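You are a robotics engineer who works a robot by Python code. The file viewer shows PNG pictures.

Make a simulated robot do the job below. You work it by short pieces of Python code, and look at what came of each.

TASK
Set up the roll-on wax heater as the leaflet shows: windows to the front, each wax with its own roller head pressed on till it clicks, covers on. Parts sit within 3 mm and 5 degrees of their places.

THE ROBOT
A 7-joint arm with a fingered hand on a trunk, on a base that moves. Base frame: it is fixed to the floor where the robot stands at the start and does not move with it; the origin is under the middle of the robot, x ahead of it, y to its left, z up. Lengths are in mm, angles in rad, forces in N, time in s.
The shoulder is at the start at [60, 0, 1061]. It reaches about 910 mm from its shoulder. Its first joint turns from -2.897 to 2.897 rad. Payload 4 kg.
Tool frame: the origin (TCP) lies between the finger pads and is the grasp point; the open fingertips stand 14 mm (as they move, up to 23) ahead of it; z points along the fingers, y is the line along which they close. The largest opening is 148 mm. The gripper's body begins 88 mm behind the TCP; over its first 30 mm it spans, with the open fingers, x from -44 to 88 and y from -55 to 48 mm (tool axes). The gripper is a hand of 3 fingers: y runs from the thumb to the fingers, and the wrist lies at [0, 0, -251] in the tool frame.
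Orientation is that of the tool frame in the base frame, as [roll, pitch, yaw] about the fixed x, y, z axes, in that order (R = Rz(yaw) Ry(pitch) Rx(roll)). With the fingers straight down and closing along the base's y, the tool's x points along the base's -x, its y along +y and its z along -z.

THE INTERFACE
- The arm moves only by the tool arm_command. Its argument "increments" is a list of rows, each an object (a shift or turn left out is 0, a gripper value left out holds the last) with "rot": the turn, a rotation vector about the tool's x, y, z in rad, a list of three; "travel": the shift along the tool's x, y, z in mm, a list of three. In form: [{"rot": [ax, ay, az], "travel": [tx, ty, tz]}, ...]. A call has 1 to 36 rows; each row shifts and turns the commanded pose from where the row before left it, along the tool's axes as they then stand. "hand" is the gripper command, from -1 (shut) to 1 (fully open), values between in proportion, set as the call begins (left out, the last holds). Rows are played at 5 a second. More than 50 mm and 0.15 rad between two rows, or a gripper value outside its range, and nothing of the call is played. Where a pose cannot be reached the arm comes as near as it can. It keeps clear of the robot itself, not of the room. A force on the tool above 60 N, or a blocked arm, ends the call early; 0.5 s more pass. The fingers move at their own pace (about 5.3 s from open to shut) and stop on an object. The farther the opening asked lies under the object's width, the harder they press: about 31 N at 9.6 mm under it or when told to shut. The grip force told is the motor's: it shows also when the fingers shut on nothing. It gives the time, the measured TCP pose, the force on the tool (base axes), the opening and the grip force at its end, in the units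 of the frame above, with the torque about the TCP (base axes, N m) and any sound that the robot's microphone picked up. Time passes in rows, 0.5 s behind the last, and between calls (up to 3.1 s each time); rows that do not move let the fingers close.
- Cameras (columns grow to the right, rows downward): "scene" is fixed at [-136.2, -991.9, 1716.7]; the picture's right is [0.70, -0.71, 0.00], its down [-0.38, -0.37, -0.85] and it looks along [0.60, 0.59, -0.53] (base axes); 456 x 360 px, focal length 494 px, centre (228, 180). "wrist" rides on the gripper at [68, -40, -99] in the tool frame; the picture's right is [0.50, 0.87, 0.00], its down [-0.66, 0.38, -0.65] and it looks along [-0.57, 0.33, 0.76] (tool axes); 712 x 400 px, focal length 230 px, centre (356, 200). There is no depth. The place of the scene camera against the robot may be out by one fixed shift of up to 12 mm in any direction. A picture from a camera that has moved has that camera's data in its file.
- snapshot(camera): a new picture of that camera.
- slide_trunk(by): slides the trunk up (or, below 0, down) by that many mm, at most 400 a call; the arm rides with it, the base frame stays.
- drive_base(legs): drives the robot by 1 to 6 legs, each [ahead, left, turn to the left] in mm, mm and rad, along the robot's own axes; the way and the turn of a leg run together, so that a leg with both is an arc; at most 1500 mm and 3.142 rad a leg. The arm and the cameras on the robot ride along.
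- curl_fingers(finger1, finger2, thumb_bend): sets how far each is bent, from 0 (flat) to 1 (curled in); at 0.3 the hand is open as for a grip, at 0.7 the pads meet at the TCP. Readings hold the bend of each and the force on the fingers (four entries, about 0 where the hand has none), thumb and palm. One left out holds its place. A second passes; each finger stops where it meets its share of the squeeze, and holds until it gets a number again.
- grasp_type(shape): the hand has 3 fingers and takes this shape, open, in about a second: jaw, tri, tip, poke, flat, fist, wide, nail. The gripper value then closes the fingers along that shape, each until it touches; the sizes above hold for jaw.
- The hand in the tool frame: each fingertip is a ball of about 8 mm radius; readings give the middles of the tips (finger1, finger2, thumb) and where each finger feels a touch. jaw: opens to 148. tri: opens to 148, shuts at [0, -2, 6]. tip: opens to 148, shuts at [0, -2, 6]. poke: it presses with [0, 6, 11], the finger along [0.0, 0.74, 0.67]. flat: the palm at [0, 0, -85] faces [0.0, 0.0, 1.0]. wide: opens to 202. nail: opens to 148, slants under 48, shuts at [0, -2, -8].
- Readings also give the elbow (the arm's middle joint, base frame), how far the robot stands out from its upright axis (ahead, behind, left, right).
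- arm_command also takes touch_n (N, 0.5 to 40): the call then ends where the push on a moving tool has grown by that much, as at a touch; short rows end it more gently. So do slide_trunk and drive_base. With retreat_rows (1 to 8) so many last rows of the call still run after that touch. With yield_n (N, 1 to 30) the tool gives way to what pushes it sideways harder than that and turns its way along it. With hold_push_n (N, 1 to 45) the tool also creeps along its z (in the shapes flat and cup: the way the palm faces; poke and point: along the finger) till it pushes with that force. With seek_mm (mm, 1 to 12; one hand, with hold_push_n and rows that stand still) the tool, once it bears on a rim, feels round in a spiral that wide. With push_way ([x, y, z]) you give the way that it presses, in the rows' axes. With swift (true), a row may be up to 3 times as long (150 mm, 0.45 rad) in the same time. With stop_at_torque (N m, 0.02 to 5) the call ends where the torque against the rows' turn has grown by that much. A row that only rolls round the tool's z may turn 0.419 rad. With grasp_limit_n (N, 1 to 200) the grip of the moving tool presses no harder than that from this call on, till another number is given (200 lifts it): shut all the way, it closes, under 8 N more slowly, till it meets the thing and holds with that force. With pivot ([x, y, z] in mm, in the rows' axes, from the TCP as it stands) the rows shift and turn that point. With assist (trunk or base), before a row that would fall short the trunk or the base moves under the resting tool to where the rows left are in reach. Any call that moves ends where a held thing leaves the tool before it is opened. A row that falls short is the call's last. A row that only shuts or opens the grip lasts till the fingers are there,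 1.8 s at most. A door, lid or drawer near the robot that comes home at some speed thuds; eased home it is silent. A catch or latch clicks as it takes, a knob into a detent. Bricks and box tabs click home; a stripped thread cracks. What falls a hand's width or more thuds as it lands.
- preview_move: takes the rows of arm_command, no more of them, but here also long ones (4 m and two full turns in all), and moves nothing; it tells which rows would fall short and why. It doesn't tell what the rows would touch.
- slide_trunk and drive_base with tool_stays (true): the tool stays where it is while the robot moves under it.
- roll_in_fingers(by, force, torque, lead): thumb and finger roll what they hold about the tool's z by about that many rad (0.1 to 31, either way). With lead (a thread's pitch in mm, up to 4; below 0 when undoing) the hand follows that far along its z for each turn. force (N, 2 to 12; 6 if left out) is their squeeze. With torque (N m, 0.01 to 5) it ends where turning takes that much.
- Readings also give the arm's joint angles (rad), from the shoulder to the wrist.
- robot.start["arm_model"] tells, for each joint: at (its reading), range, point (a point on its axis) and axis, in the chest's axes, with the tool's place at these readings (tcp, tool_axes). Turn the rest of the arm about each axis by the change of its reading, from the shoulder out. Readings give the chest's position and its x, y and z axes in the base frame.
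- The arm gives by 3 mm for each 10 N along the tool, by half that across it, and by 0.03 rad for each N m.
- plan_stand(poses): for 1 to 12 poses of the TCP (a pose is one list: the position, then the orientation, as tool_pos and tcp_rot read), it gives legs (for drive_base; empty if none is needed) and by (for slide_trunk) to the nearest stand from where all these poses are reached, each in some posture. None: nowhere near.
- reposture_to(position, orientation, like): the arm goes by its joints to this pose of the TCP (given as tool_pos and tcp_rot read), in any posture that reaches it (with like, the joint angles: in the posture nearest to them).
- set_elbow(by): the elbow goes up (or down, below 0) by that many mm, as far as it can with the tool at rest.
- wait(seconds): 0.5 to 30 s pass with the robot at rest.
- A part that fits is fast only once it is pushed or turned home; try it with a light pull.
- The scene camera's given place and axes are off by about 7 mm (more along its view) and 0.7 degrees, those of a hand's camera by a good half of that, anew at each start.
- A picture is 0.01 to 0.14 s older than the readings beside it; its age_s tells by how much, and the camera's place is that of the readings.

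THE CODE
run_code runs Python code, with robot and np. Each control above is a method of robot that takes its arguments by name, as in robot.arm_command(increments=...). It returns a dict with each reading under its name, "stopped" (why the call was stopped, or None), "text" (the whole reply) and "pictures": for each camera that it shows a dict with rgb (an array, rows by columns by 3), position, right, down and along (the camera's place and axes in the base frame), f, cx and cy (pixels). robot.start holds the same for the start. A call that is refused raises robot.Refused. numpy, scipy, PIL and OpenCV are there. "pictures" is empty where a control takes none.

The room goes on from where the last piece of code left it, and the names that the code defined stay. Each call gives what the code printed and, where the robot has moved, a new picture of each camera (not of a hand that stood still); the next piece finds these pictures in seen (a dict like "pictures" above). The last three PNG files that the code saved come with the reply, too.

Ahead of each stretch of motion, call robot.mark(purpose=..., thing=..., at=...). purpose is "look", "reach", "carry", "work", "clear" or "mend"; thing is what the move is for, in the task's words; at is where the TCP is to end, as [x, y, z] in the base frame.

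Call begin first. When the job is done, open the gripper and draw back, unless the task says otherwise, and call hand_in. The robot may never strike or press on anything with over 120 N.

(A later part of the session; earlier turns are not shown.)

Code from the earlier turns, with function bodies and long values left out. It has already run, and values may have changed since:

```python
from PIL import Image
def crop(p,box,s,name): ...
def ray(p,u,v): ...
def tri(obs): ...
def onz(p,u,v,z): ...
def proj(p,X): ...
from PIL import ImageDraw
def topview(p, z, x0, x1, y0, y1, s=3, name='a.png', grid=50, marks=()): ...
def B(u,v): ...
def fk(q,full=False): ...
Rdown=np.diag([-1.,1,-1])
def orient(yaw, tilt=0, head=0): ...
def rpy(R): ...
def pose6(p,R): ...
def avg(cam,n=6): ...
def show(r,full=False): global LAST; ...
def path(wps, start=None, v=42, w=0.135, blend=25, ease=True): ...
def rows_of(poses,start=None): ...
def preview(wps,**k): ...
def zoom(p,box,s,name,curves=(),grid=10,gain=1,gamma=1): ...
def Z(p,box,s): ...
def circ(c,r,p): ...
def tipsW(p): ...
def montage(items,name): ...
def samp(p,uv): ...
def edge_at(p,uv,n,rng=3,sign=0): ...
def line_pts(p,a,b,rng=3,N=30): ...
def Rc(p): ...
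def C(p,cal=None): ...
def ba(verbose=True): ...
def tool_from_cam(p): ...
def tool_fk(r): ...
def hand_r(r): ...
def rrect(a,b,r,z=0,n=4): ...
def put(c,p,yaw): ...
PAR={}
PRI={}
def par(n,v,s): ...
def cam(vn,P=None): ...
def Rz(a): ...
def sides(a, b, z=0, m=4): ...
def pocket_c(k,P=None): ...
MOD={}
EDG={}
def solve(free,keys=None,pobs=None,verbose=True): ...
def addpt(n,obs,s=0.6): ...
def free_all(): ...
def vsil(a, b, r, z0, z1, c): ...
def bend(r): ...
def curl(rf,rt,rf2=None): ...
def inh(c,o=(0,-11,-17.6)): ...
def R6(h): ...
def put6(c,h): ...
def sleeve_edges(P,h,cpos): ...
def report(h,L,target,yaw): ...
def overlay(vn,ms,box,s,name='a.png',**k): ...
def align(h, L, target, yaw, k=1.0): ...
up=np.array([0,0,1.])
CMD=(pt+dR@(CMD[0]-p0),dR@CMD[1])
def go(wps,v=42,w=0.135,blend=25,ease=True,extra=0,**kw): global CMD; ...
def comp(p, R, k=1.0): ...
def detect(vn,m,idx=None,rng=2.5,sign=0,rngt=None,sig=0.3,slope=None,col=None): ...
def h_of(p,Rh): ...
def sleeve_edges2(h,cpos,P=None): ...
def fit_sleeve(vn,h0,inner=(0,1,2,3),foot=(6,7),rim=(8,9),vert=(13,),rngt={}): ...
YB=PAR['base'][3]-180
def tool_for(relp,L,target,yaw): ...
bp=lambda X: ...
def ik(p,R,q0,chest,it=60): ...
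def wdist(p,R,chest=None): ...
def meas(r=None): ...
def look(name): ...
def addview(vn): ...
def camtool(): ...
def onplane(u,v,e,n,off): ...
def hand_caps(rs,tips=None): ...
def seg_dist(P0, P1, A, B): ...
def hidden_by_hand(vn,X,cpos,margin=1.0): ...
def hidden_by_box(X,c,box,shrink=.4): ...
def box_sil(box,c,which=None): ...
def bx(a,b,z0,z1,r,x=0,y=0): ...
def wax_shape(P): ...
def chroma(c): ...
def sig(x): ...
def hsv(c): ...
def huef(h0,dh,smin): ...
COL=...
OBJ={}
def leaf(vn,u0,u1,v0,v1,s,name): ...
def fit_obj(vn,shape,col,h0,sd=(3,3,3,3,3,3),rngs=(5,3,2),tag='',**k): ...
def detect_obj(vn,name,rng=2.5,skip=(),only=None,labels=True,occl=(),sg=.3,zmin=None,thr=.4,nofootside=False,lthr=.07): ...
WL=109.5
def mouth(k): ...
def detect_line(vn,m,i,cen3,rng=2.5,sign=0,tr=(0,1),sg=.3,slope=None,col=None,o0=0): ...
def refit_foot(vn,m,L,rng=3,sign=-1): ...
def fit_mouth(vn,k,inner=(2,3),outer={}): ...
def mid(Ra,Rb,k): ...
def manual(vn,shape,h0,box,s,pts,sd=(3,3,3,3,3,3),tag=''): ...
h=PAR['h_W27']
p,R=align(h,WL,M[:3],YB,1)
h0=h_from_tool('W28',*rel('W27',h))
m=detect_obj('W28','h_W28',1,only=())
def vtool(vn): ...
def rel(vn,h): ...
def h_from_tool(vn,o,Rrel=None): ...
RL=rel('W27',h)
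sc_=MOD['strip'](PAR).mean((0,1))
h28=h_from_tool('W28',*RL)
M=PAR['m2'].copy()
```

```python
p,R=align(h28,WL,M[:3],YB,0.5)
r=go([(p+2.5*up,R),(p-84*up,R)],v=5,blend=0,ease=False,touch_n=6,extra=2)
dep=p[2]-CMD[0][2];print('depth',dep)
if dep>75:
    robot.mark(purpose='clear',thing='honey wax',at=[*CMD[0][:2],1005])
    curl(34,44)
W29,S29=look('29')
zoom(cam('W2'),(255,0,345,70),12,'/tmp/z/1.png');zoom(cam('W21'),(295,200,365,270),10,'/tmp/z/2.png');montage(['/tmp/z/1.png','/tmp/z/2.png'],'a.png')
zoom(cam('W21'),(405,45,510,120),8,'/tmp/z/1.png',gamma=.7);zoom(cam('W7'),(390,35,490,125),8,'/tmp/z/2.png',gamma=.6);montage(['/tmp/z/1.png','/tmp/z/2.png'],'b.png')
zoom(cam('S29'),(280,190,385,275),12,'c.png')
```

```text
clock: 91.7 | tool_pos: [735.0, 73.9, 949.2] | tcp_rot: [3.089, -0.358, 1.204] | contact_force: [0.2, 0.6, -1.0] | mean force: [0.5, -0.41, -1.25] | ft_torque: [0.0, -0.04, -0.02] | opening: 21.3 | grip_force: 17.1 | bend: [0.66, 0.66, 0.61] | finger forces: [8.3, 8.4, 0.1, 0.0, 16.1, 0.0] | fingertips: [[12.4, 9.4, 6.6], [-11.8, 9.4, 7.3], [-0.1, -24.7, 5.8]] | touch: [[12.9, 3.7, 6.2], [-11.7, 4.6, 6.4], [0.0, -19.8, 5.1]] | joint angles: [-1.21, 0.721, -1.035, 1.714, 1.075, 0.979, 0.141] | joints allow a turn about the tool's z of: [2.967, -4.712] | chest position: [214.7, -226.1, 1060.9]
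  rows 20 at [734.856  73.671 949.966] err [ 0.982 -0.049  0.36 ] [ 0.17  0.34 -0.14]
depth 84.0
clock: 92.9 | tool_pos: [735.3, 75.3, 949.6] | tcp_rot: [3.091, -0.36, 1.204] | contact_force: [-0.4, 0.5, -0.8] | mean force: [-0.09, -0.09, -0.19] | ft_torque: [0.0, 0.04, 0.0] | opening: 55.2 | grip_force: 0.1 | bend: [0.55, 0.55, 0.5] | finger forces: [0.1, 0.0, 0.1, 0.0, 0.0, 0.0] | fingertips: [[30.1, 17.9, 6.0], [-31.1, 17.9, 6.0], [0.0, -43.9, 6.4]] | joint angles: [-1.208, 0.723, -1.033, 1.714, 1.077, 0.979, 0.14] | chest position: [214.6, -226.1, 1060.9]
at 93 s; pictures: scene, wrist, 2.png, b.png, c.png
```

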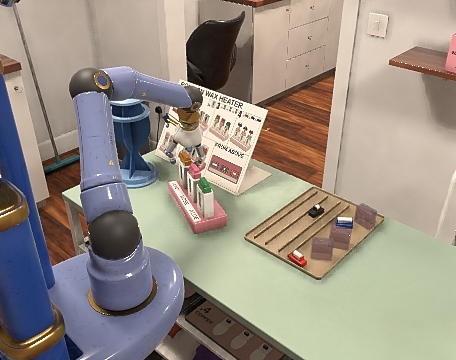

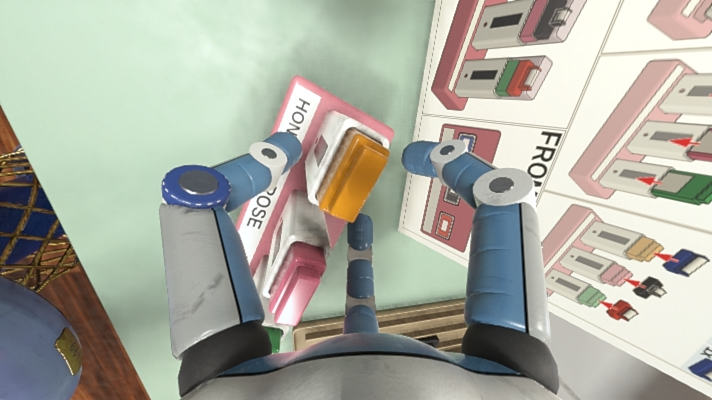

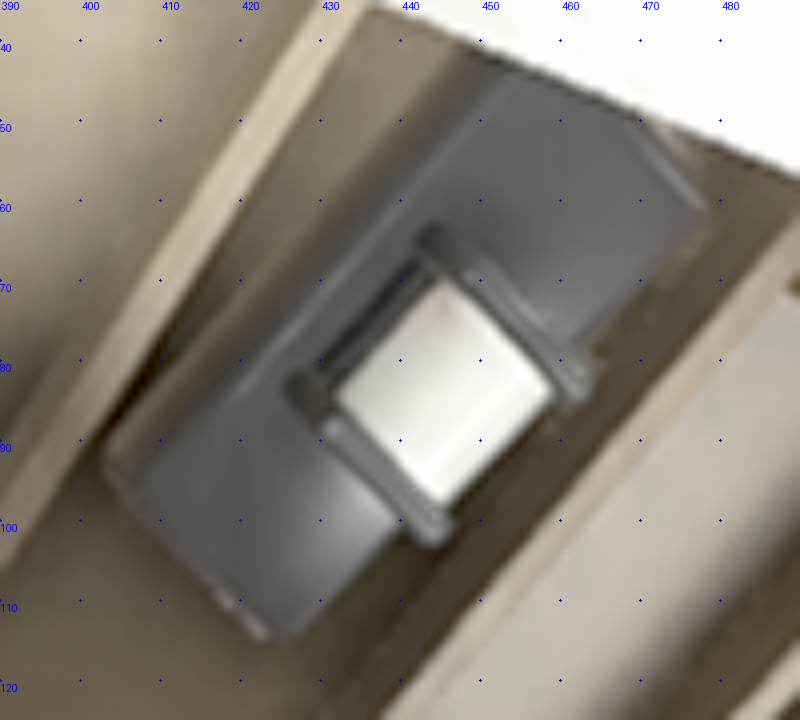

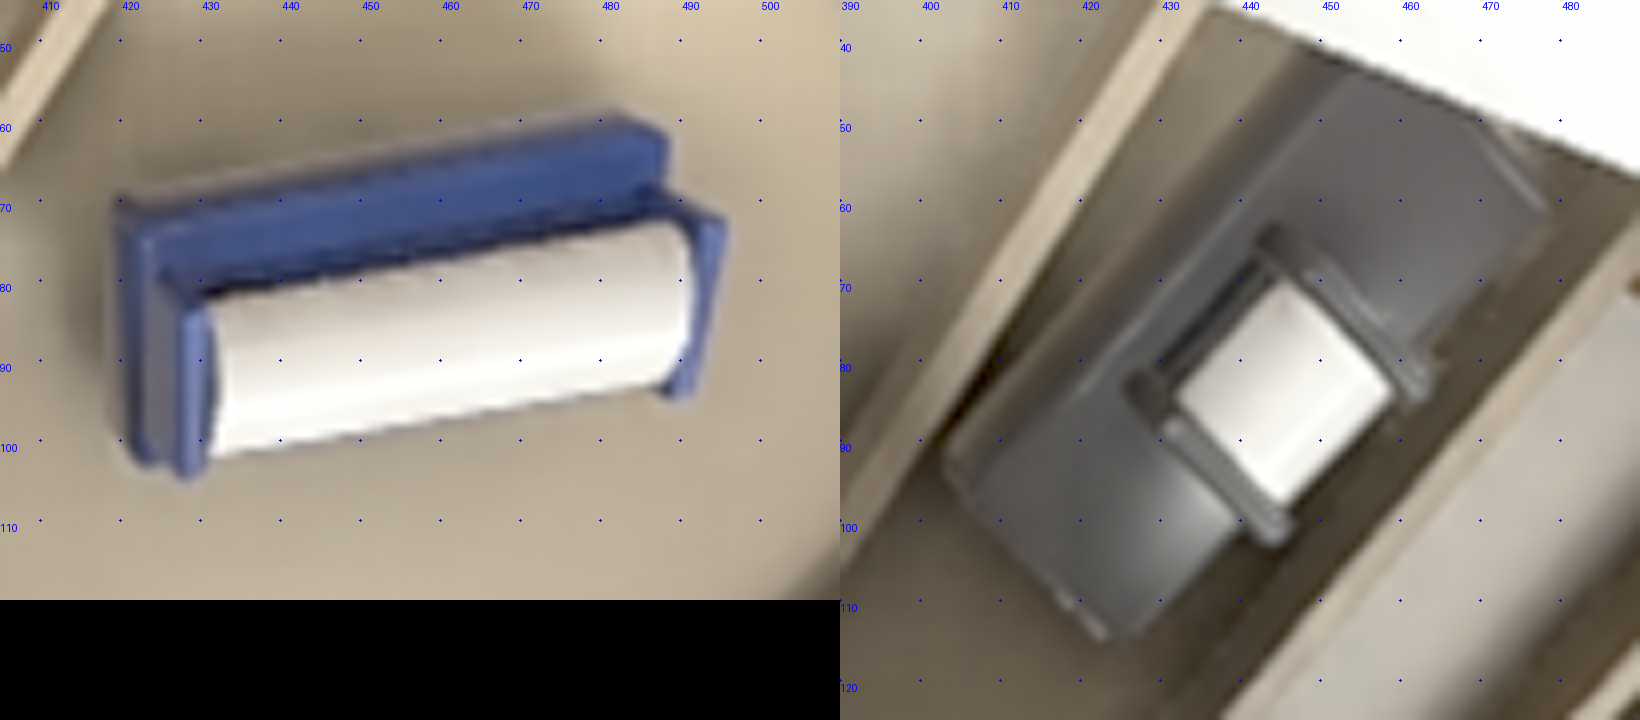

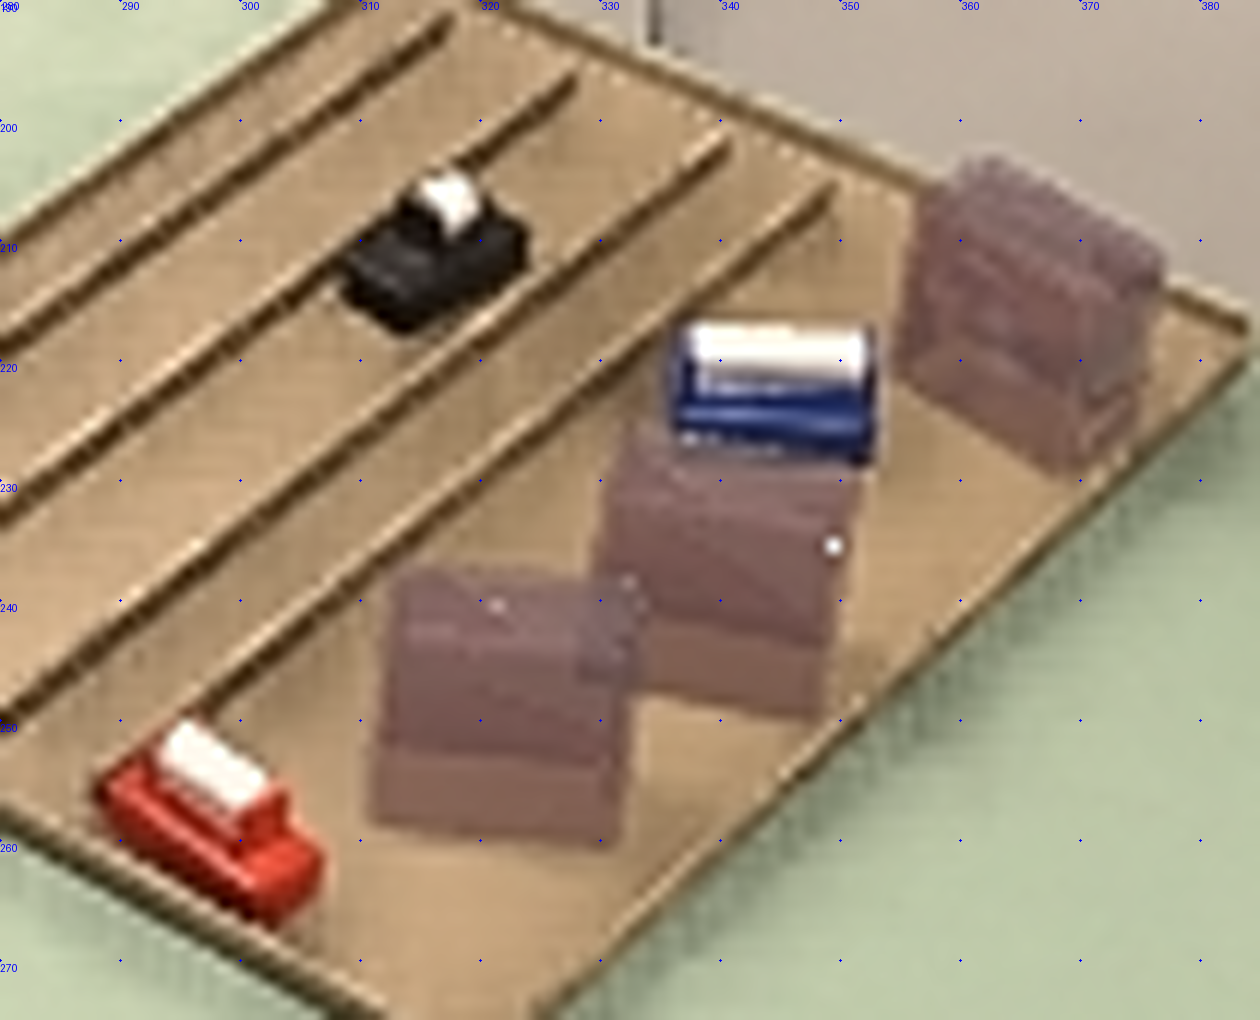

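```python
cS=cam('S29');q=Z(cS,(280,190),12)
for n,a_,b_,z in (('red',(175,740),(250,790),832),('blue',(692,342),(865,352),832),('black',(435,205),(465,192),832),('c0',(395,602),(640,618),864),('c1',(620,462),(850,492),864),('c2',(955,185),(1135,285),864)):
    A,Bq=onz(*q(*a_),z),onz(*q(*b_),z);print(n,(A+Bq)/2,np.linalg.norm(A-Bq),np.degrees(np.arctan2(*(Bq-A)[1::-1])))
    par('o'+n,[*((A+Bq)/2)[:2],np.degrees(np.arctan2(*(Bq-A)[1::-1]))],[10,10,15])
par('hd',[50,24,14,2,3,15,30,13,23.5],[2,2,2,1,.7,2,2,1,2]);par('hw',[26,40,13],[2,2,2]);par('tz',[807],[1])
def head_shape(k):
    def f(P):
        d=P['hd'];w=P['hw'][k];xc=w/2+.4+d[4]/2
        return [bx(d[0],d[1],0,d[2],d[3]),bx(d[4],d[5],d[2]-2,d[6],1,xc),bx(d[4],d[5],d[2]-2,d[6],1,-xc),bx(w+d[7]-1,d[7],d[8]-d[7]/2,d[8]+d[7]/2,d[7]/2-.01)],{}
    return f
HS={n:head_shape(k) for k,n in enumerate(('red','blue','black'))}
par('cd',[59,33,58,4],[2,2,2,1])
def cover_shape(P): return [bx(P['cd'][0],P['cd'][1],0,P['cd'][2],P['cd'][3])],{}
def wire(shape,h,roller=True):
    out=[]
    for j,(cen,half,r) in enumerate(shape(PAR)[0]):
        if j==3: continue
        for s in(-1,1): out.append(put6(rrect(2*half[0],2*half[1],r,s*half[2])+cen,h))
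    return out
def opose(n): return lambda P:np.array([*P['o'+n][:2],P['tz'][0],0,0,P['o'+n][2]])
def multi(items,name,size=400):
    fs=[]
    for j,(vn,cen,rad,cv) in enumerate(items):
        c=cam(vn);u,v=proj(c,cen);r=int(rad*c['f']/((cen-c['position'])@c['along']))+2;W_,H_=int(2*c['cx']),int(2*c['cy'])
        box=(max(0,int(u)-r),max(0,int(v)-r),min(W_,int(u)+r),min(H_,int(v)+r));s=max(1,size//(2*r))
        if isinstance(cv[0],str): overlay(vn,cv,box,s,'/tmp/z/m.bmp',gamma=.8)
        else: zoom(c,box,s,'/tmp/z/m.bmp',cv,grid=20,gamma=.8)
        im=Image.open('/tmp/z/m.bmp').copy();ImageDraw.Draw(im).text((20,20),vn,fill=(0,0,0));fs.append(im)
    nc=min(len(fs),1600//size);m=Image.new('RGB',(nc*size,-(-len(fs)//nc)*size))
    for j,im in enumerate(fs):m.paste(im,(j%nc*size,j//nc*size))
    m.save(name)
HV=dict(red=['W1','W2','W20','W21'],blue=['W6','W7','W21','W25'],black=['W2','W6','W7','W21'])
multi([(vn,opose(n)(PAR)[:3]+14*up,40,wire(HS[n],opose(n)(PAR))) for n in HV for vn in HV[n]],'a.png')
CV=dict(c0=['S29','W2','W1','W25'],c1=['S29','W2','W15','W16'],c2=['S29','W3','W20','W21'])
multi([(vn,opose(n)(PAR)[:3]+29*up,60,wire(cover_shape,opose(n)(PAR))) for n in CV for vn in CV[n]],'b.png')
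```

```text
red [ 726.171 -389.879  832.   ] 23.03505224972462 -94.13774650267615
blue [ 953.341 -390.289  832.   ] 42.79289144127354 -50.645492920388385
black [ 947.959 -293.003  832.   ] 10.515982049346485 -10.855484795216727
c0 [ 786.452 -427.175  864.   ] 55.13857749962481 -50.97012009708567
c1 [ 863.05  -433.927  864.   ] 53.014101953882864 -57.48274189733568
c2 [1000.341 -432.094  864.   ] 55.15909440026937 -96.15518880228433
at 93 s; pictures: a.png, b.png
```

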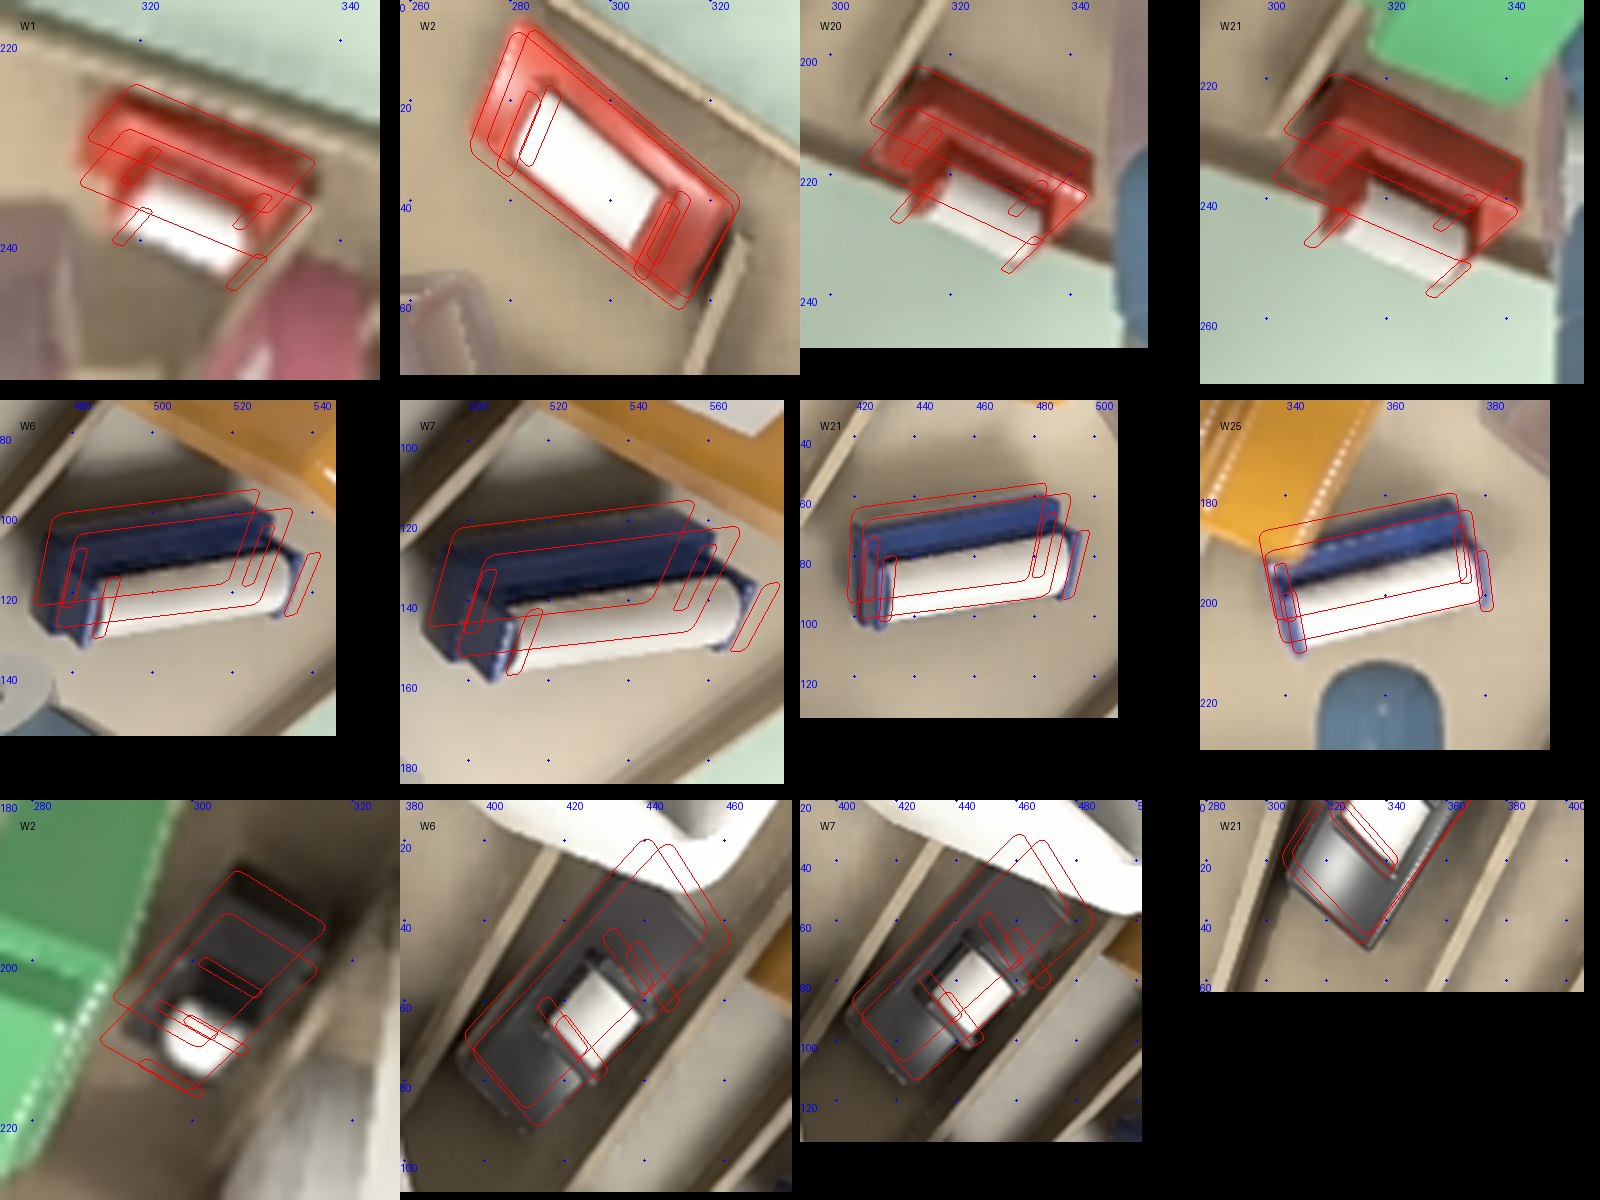

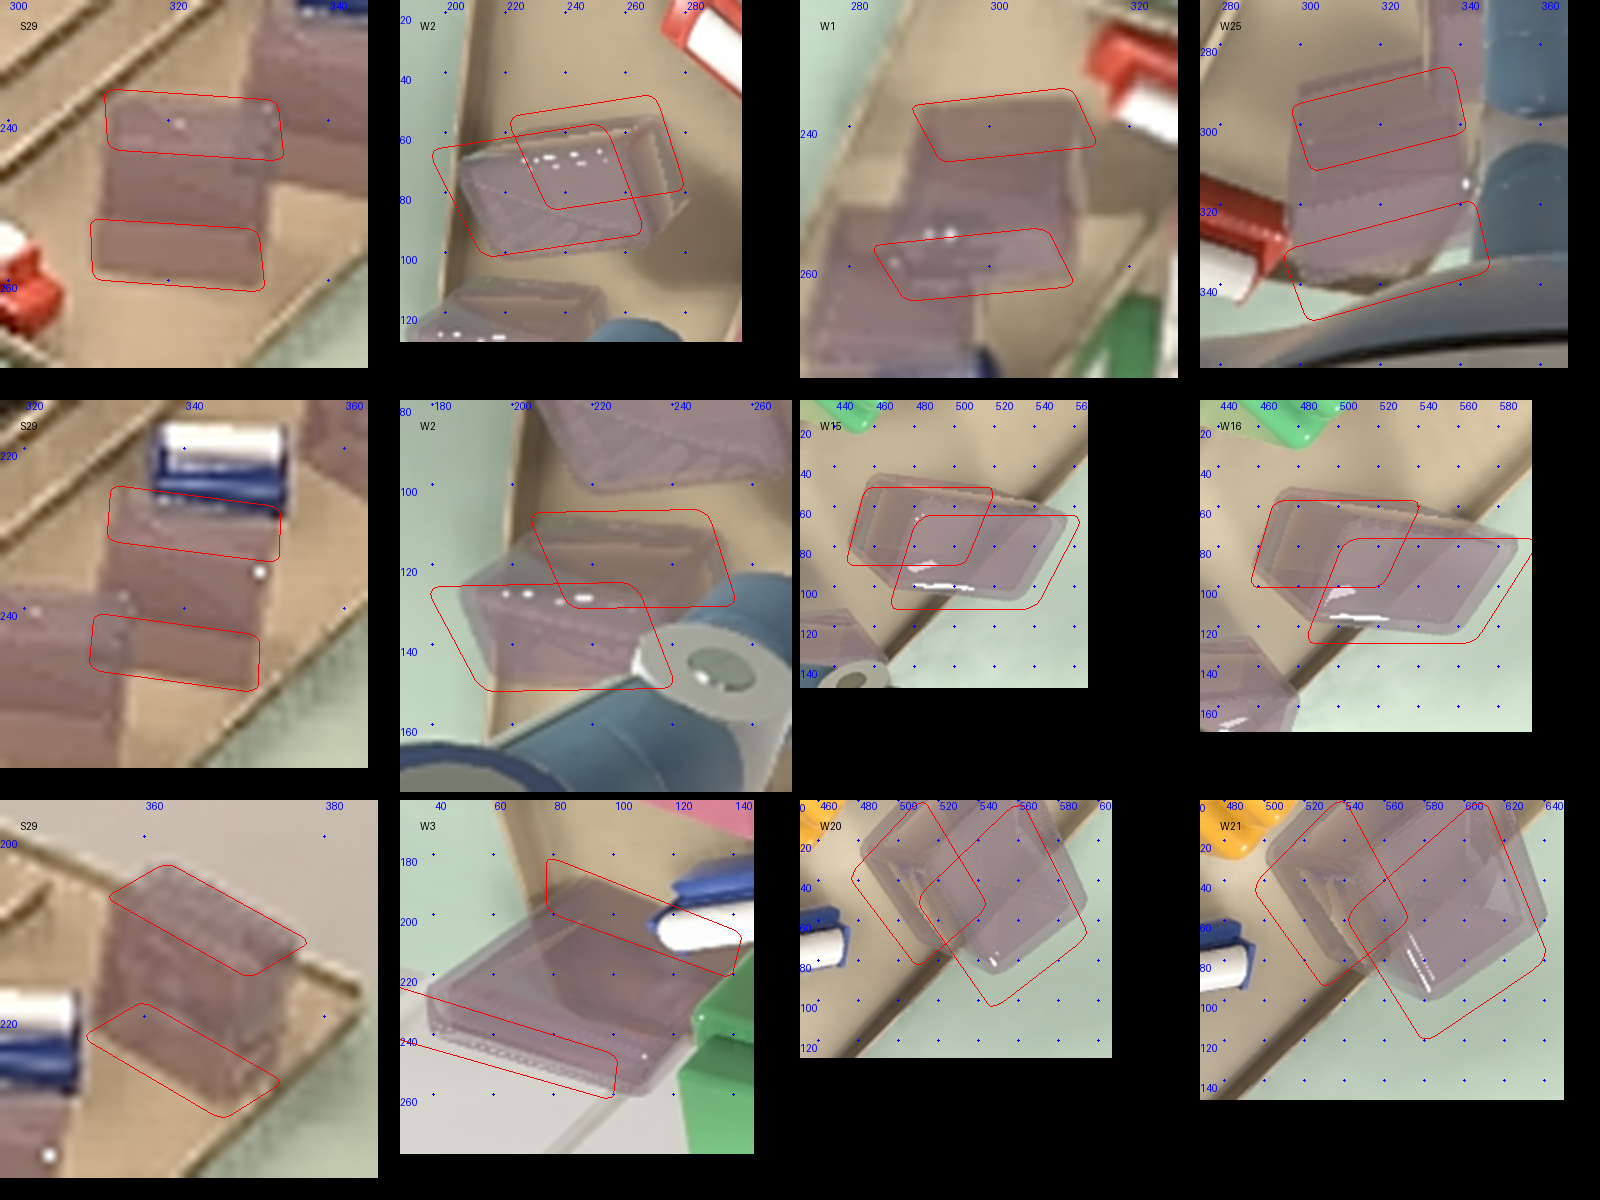

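```python
COL['white']=lambda c:sig((.17-hsv(c)[1])/.03)*sig((hsv(c)[2]-.55)/.05)*sig((c[...,0]-c[...,1]+8)/3)
COL['cover']=lambda c:sig((.11-(c[...,1]-c[...,2])/(c[...,0]+5))/.02)*sig(((c[...,0]-c[...,1])/(c[...,0]+5)-.04)/.015)
COL['red']=huef(5,13,.4)
PAR['oblue'][:2]+=[-2,1];PAR['oblack'][:2]+=[-3,0];PAR['hd'][:2]=[48,22.5]
for n in HV: OBJ['o'+n]=(HS[n],opose(n),[n,n,n,'white'])
HV=dict(red=['W1','W2','W20','W21','S29'],blue=['W6','W7','W21','W25','W20','W3','S29'],black=['W2','W6','W7','W21','W20','W12','S29'])
for rg in (3.5,2.5,1.5):
    ms=[detect_obj(vn,'o'+n,rg if vn[0]=='W' else 1.5) for n in HV for vn in HV[n]]
    solve(['ored','oblue','oblack','hd','hw','tz'],[k for k in EDG if k[1] in ms],[],verbose=(rg<2)*2)
multi([(vn,opose(n)(PAR)[:3]+14*up,40,wire(HS[n],opose(n)(PAR))) for n in HV for vn in HV[n][:4]],'a.png')
PAR['cd'][:3]=[57,32,53];PAR['oc0'][:]=[790,-425,-51];PAR['oc1'][:]=[866,-432,-62];PAR['oc2'][:]=[1006,-430,-93]
for n in CV: OBJ['o'+n]=(cover_shape,opose(n),'cover')
CV=dict(c0=['S29','W2','W1','W25','W15','W16','W6'],c1=['S29','W2','W15','W16','W3','W20'],c2=['S29','W3','W20','W21','W25','W6'])
for rg in (6,4,2.5,1.5):
    ms=[detect_obj(vn,'o'+n,rg if vn[0]=='W' else 1.5) for n in CV for vn in CV[n]]
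    solve(['oc0','oc1','oc2','cd'],[k for k in EDG if k[1] in ms],[],verbose=(rg<2)*2)
multi([(vn,opose(n)(PAR)[:3]+29*up,60,wire(cover_shape,opose(n)(PAR))) for n in CV for vn in CV[n][:4]],'b.png')
topview(cam('W26'),814,690,1080,-500,-190,3.4,'c.png',20,marks=[wire(HS[n],opose(n)(PAR))[0] for n in HV]+[wire(cover_shape,opose(n)(PAR))[0] for n in CV])
```

```text
ored [ 725.4  -391.76  -94.89] +- [0.1  0.12 0.56]
oblue [ 951.58 -392.11  -47.67] +- [0.09 0.1  0.25]
oblack [ 944.43 -292.25   -6.58] +- [0.07 0.05 0.26]
hd [48.96 21.78 15.42  1.89  2.66 14.69 28.68 13.39 23.65] +- [0.18 0.16 0.58 0.45 0.2  0.39 0.5  0.08 0.37]
hw [24.93 40.6  10.33] +- [0.37 0.25 0.33]
tz [806.48] +- [0.36]
bad: [(('W1', 'ored@W1', 0), 0.6), (('W1', 'ored@W1', 2), 0.62), (('W1', 'ored@W1', 3), 0.77), (('W1', 'ored@W1', 9), 0.89), (('W1', 'ored@W1', 18), 0.87), (('W2', 'ored@W2', 2), 0.79), (('W20', 'ored@W20', 1), 1.35), (('W20', 'ored@W20', 3), 0.83), (('W20', 'ored@W20', 5), 0.75), (('W21', 'ored@W21', 0), 0.85), (('W21', 'ored@W21', 2), 1.08), (('S29', 'ored@S29', 9), 0.65), (('S29', 'ored@S29', 18), 1.17), (('W6', 'oblue@W6', 1), 0.74), (('W7', 'oblue@W7', 5), 0.66), (('W7', 'oblue@W7', 11), 0.98), (('W21', 'oblue@W21', 5), 0.72), (('W25', 'oblue@W25', 1), 1.11), (('W25', 'oblue@W25', 18), 0.79), (('W20', 'oblue@W20', 3), 0.65), (('S29', 'oblue@S29', 14), 1.18), (('S29', 'oblue@S29', 18), 0.78), (('W2', 'oblack@W2', 1), 0.63), (('W6', 'oblack@W6', 2), 0.67), (('W6', 'oblack@W6', 15), 0.71), (('W7', 'oblack@W7', 9), 0.79), (('W21', 'oblack@W21', 0), 0.69), (('W21', 'oblack@W21', 16), 1.3), (('W20', 'oblack@W20', 2), 1.07), (('S29', 'oblack@S29', 1), 0.76), (('S29', 'oblack@S29', 2), 0.96)]
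oc0 [ 789.56 -423.43  -52.51] +- [0.1  0.09 0.3 ]
oc1 [ 865.36 -431.19  -63.91] +- [0.07 0.11 0.17]
oc2 [1007.53 -425.46  -97.12] +- [0.06 0.09 0.17]
cd [55.65 30.88 53.97 -0.92] +- [0.23 0.17 0.19 0.4 ]
bad: [(('S29', 'oc0@S29', 4), 0.77), (('W2', 'oc0@W2', 2), 0.89), (('W2', 'oc0@W2', 5), 0.6), (('W1', 'oc0@W1', 4), 0.86), (('W25', 'oc0@W25', 4), 0.89), (('W15', 'oc0@W15', 1), 0.68), (('W15', 'oc0@W15', 4), 0.71), (('W16', 'oc0@W16', 3), 0.75), (('W16', 'oc0@W16', 5), 0.78), (('W6', 'oc0@W6', 0), 0.71), (('W6', 'oc0@W6', 1), 0.78), (('W6', 'oc0@W6', 2), 0.62), (('W2', 'oc1@W2', 3), 0.75), (('W2', 'oc1@W2', 5), 1.25), (('W15', 'oc1@W15', 1), 0.7), (('W15', 'oc1@W15', 2), 1.07), (('W16', 'oc1@W16', 0), 0.77), (('W16', 'oc1@W16', 3), 0.82), (('W16', 'oc1@W16', 5), 0.61), (('W3', 'oc1@W3', 0), 0.87), (('W3', 'oc1@W3', 1), 0.88), (('W3', 'oc1@W3', 5), 1.56), (('W20', 'oc1@W20', 0), 0.9), (('W20', 'oc1@W20', 1), 1.05), (('W20', 'oc1@W20', 4), 1.17), (('S29', 'oc2@S29', 2), 0.72), (('S29', 'oc2@S29', 4), 1.07), (('W3', 'oc2@W3', 1), 1.32), (('W3', 'oc2@W3', 4), 0.6), (('W20', 'oc2@W20', 3), 0.69), (('W21', 'oc2@W21', 0), 0.69), (('W21', 'oc2@W21', 3), 0.85), (('W25', 'oc2@W25', 2), 0.68), (('W25', 'oc2@W25', 5), 0.95), (('W6', 'oc2@W6', 0), 1.05), (('W6', 'oc2@W6', 1), 1.26)]
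at 93 s; pictures: a.png, b.png, c.png
```

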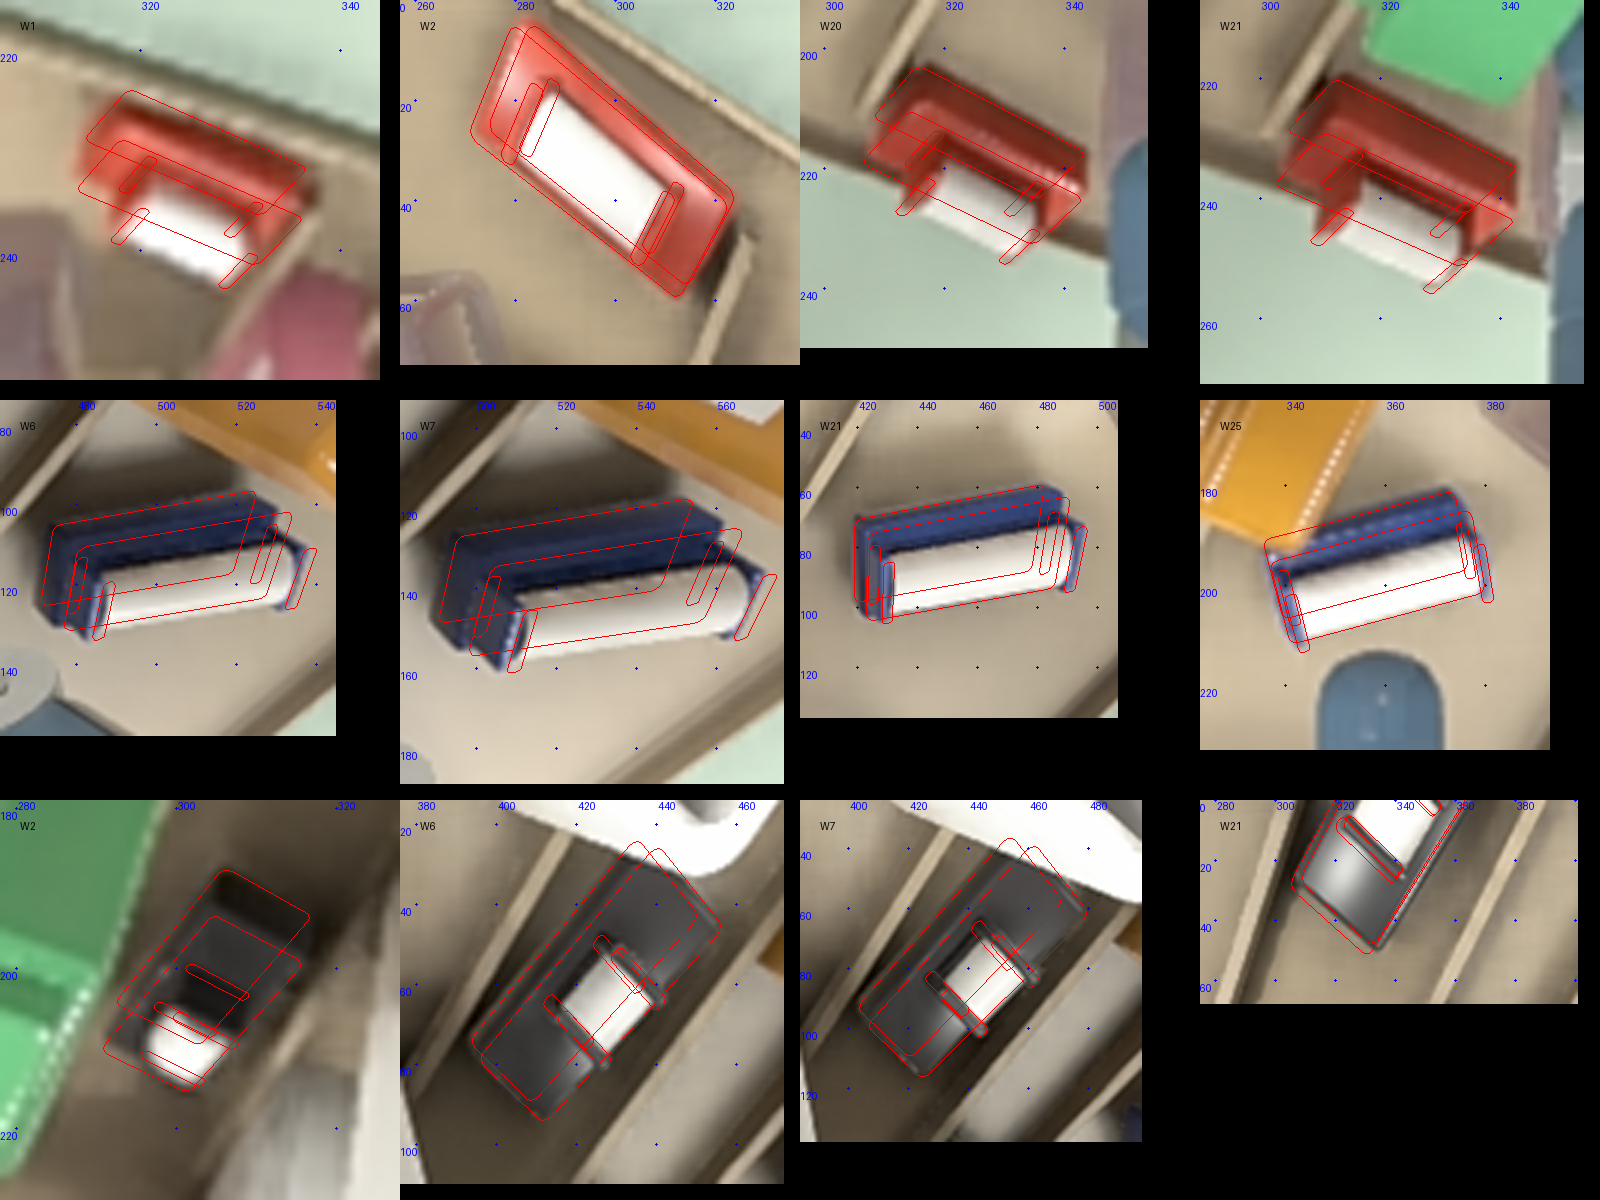

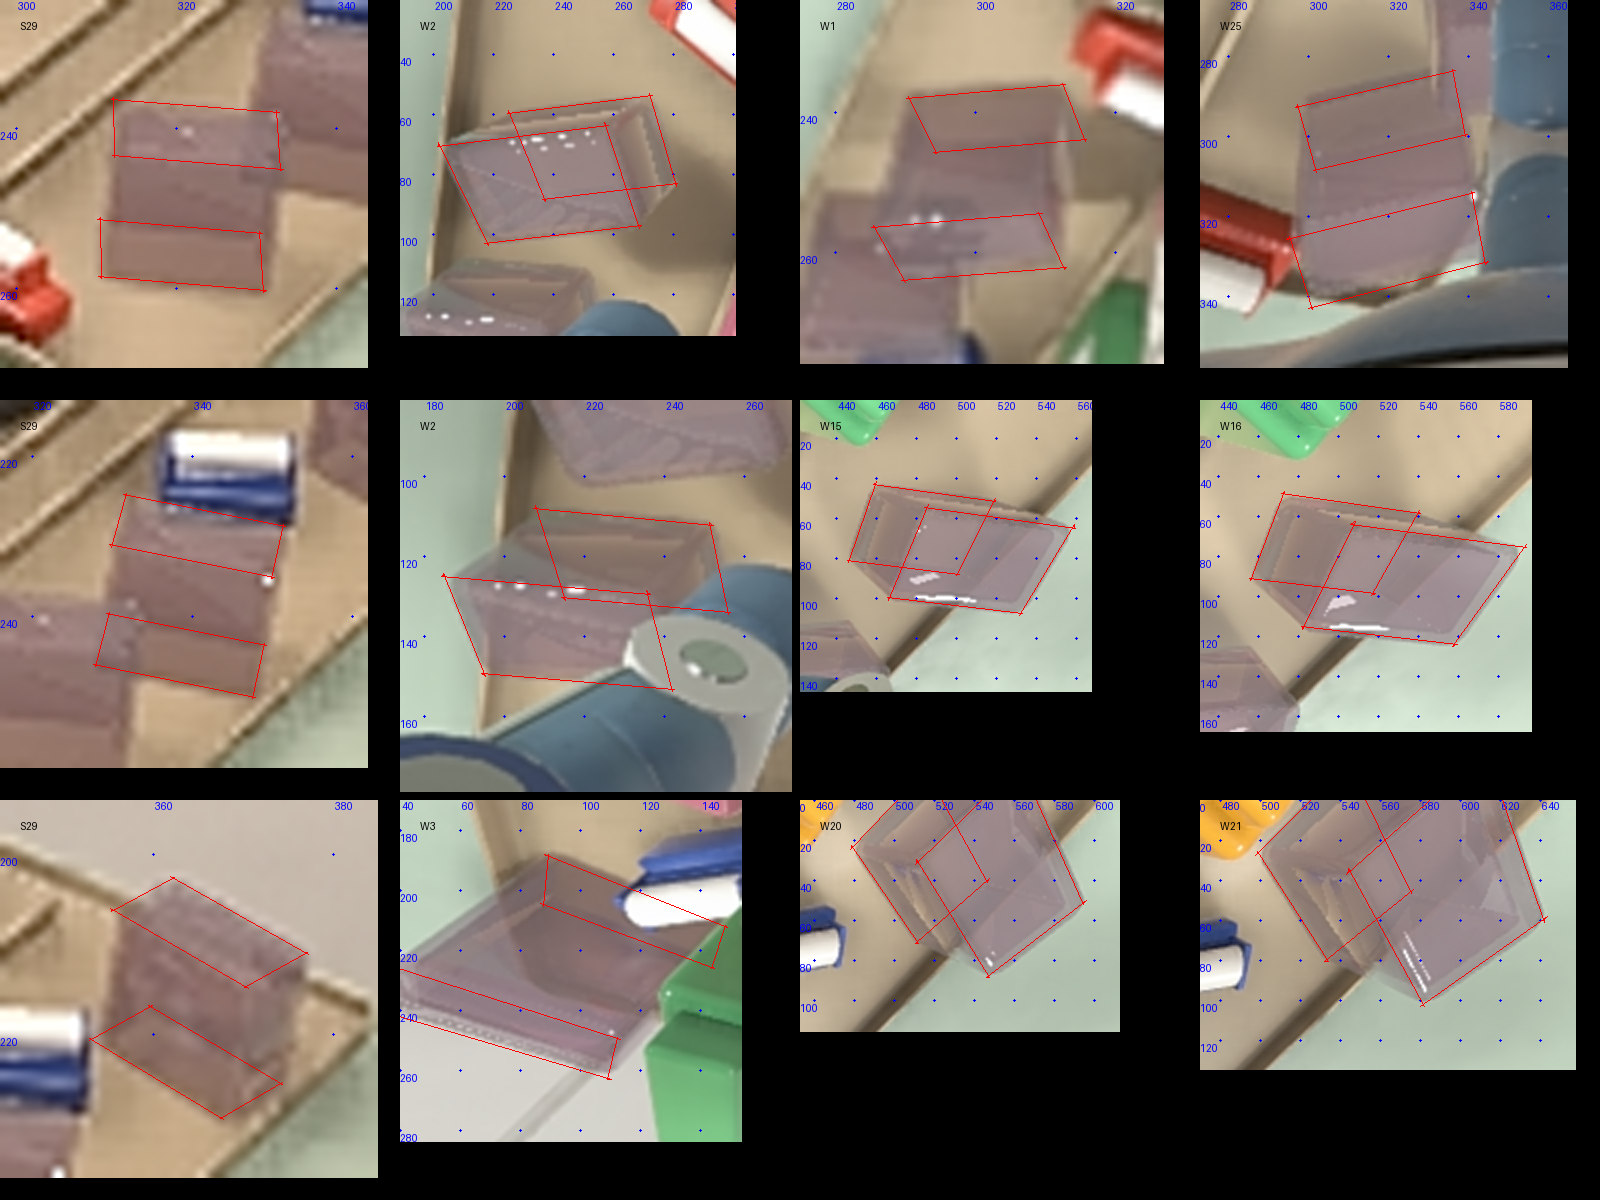

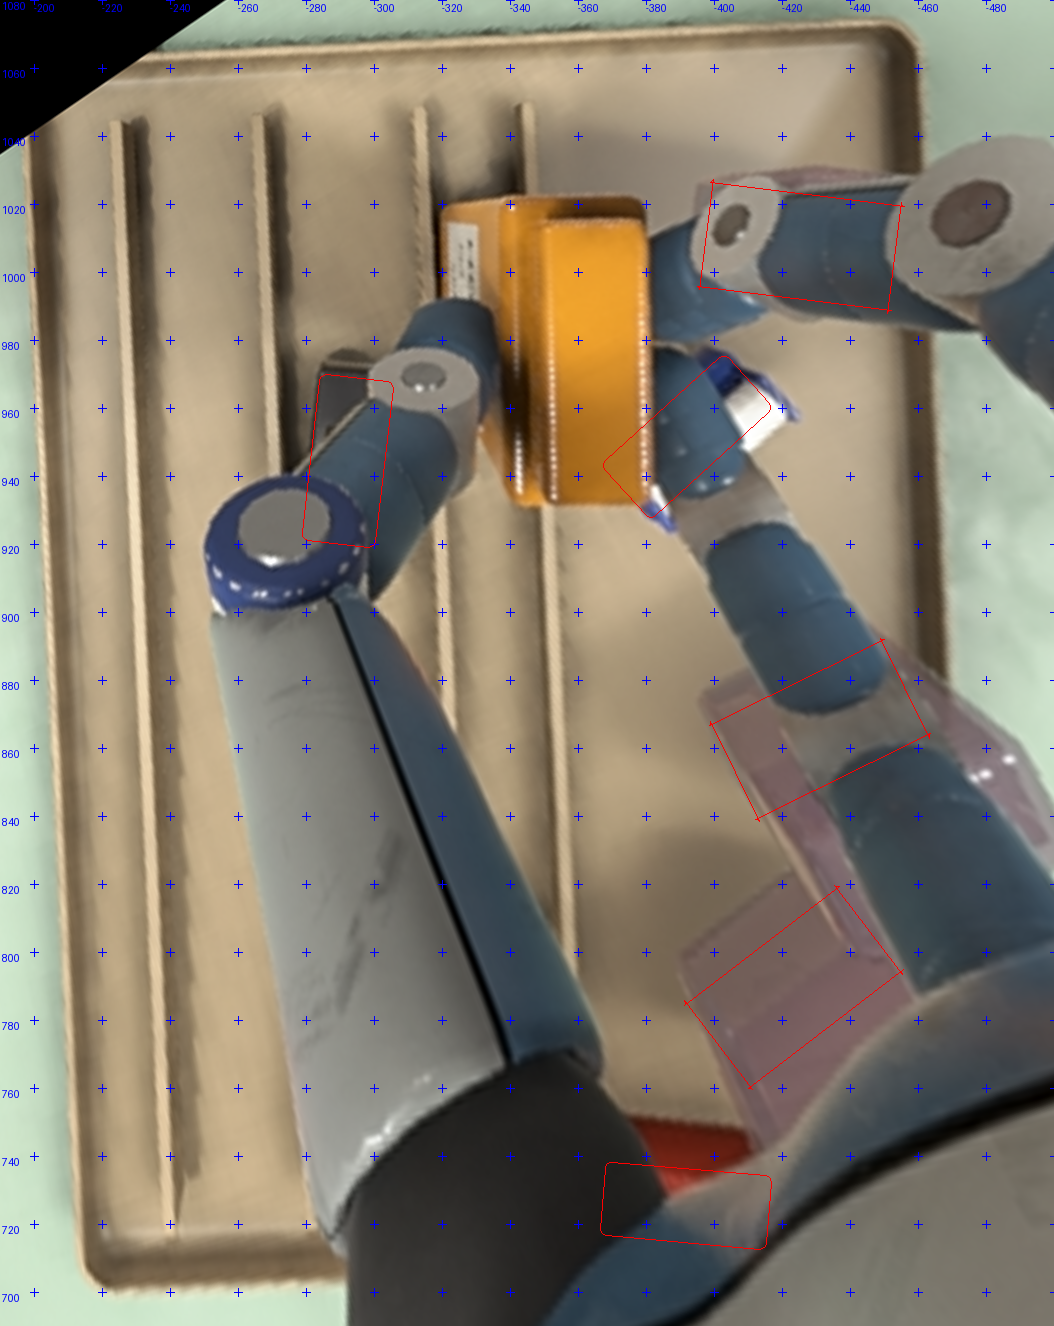

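```python
def plane_of(c,a,b):
    o,d1=ray(c,*a);_,d2=ray(c,*b);n=np.cross(d1,d2);n/=np.linalg.norm(n);return n,n@o
zoom(cam('W0'),(20,0,480,240),3,'a.png',grid=20);zoom(cam('W1'),(120,0,480,200),4,'b.png',grid=20,gamma=.7)
print([onz(cam('W1'),u,v,803)[:2].round() for u,v in [(150,32),(300,107),(450,183)]])
for x in (930,945,960,975):
    print(x,robot.plan_stand(poses=[pose6([x,-380,830],orient(-120))])['legs'])
h29,m=fit_obj('W29',wax_shape,'orange',[*M[:2],948.2,0,0,YB],sd=(2,2,2,.5,.5,1),zmin=930,labels=False,rngs=(3,2))
overlay('W29',[m,'m2'],(280,90,410,240),6,'c.png')
```

```text
[array([ 490., -752.]), array([ 484., -549.]), array([ 475., -235.])]
930 [[75.0, -150.0, 0.0]]
945 None
960 None
975 None
h_W29 [ 732.14   78.13  947.72   -0.32   -0.43 -111.61] +- [0.18 0.31 0.56 0.43 0.44 0.45]
bad: [(('W29', 'h_W29@W29', 1), 0.76), (('W29', 'h_W29@W29', 4), 0.69)]
at 93 s; pictures: scene, wrist, a.png, b.png, c.png
```

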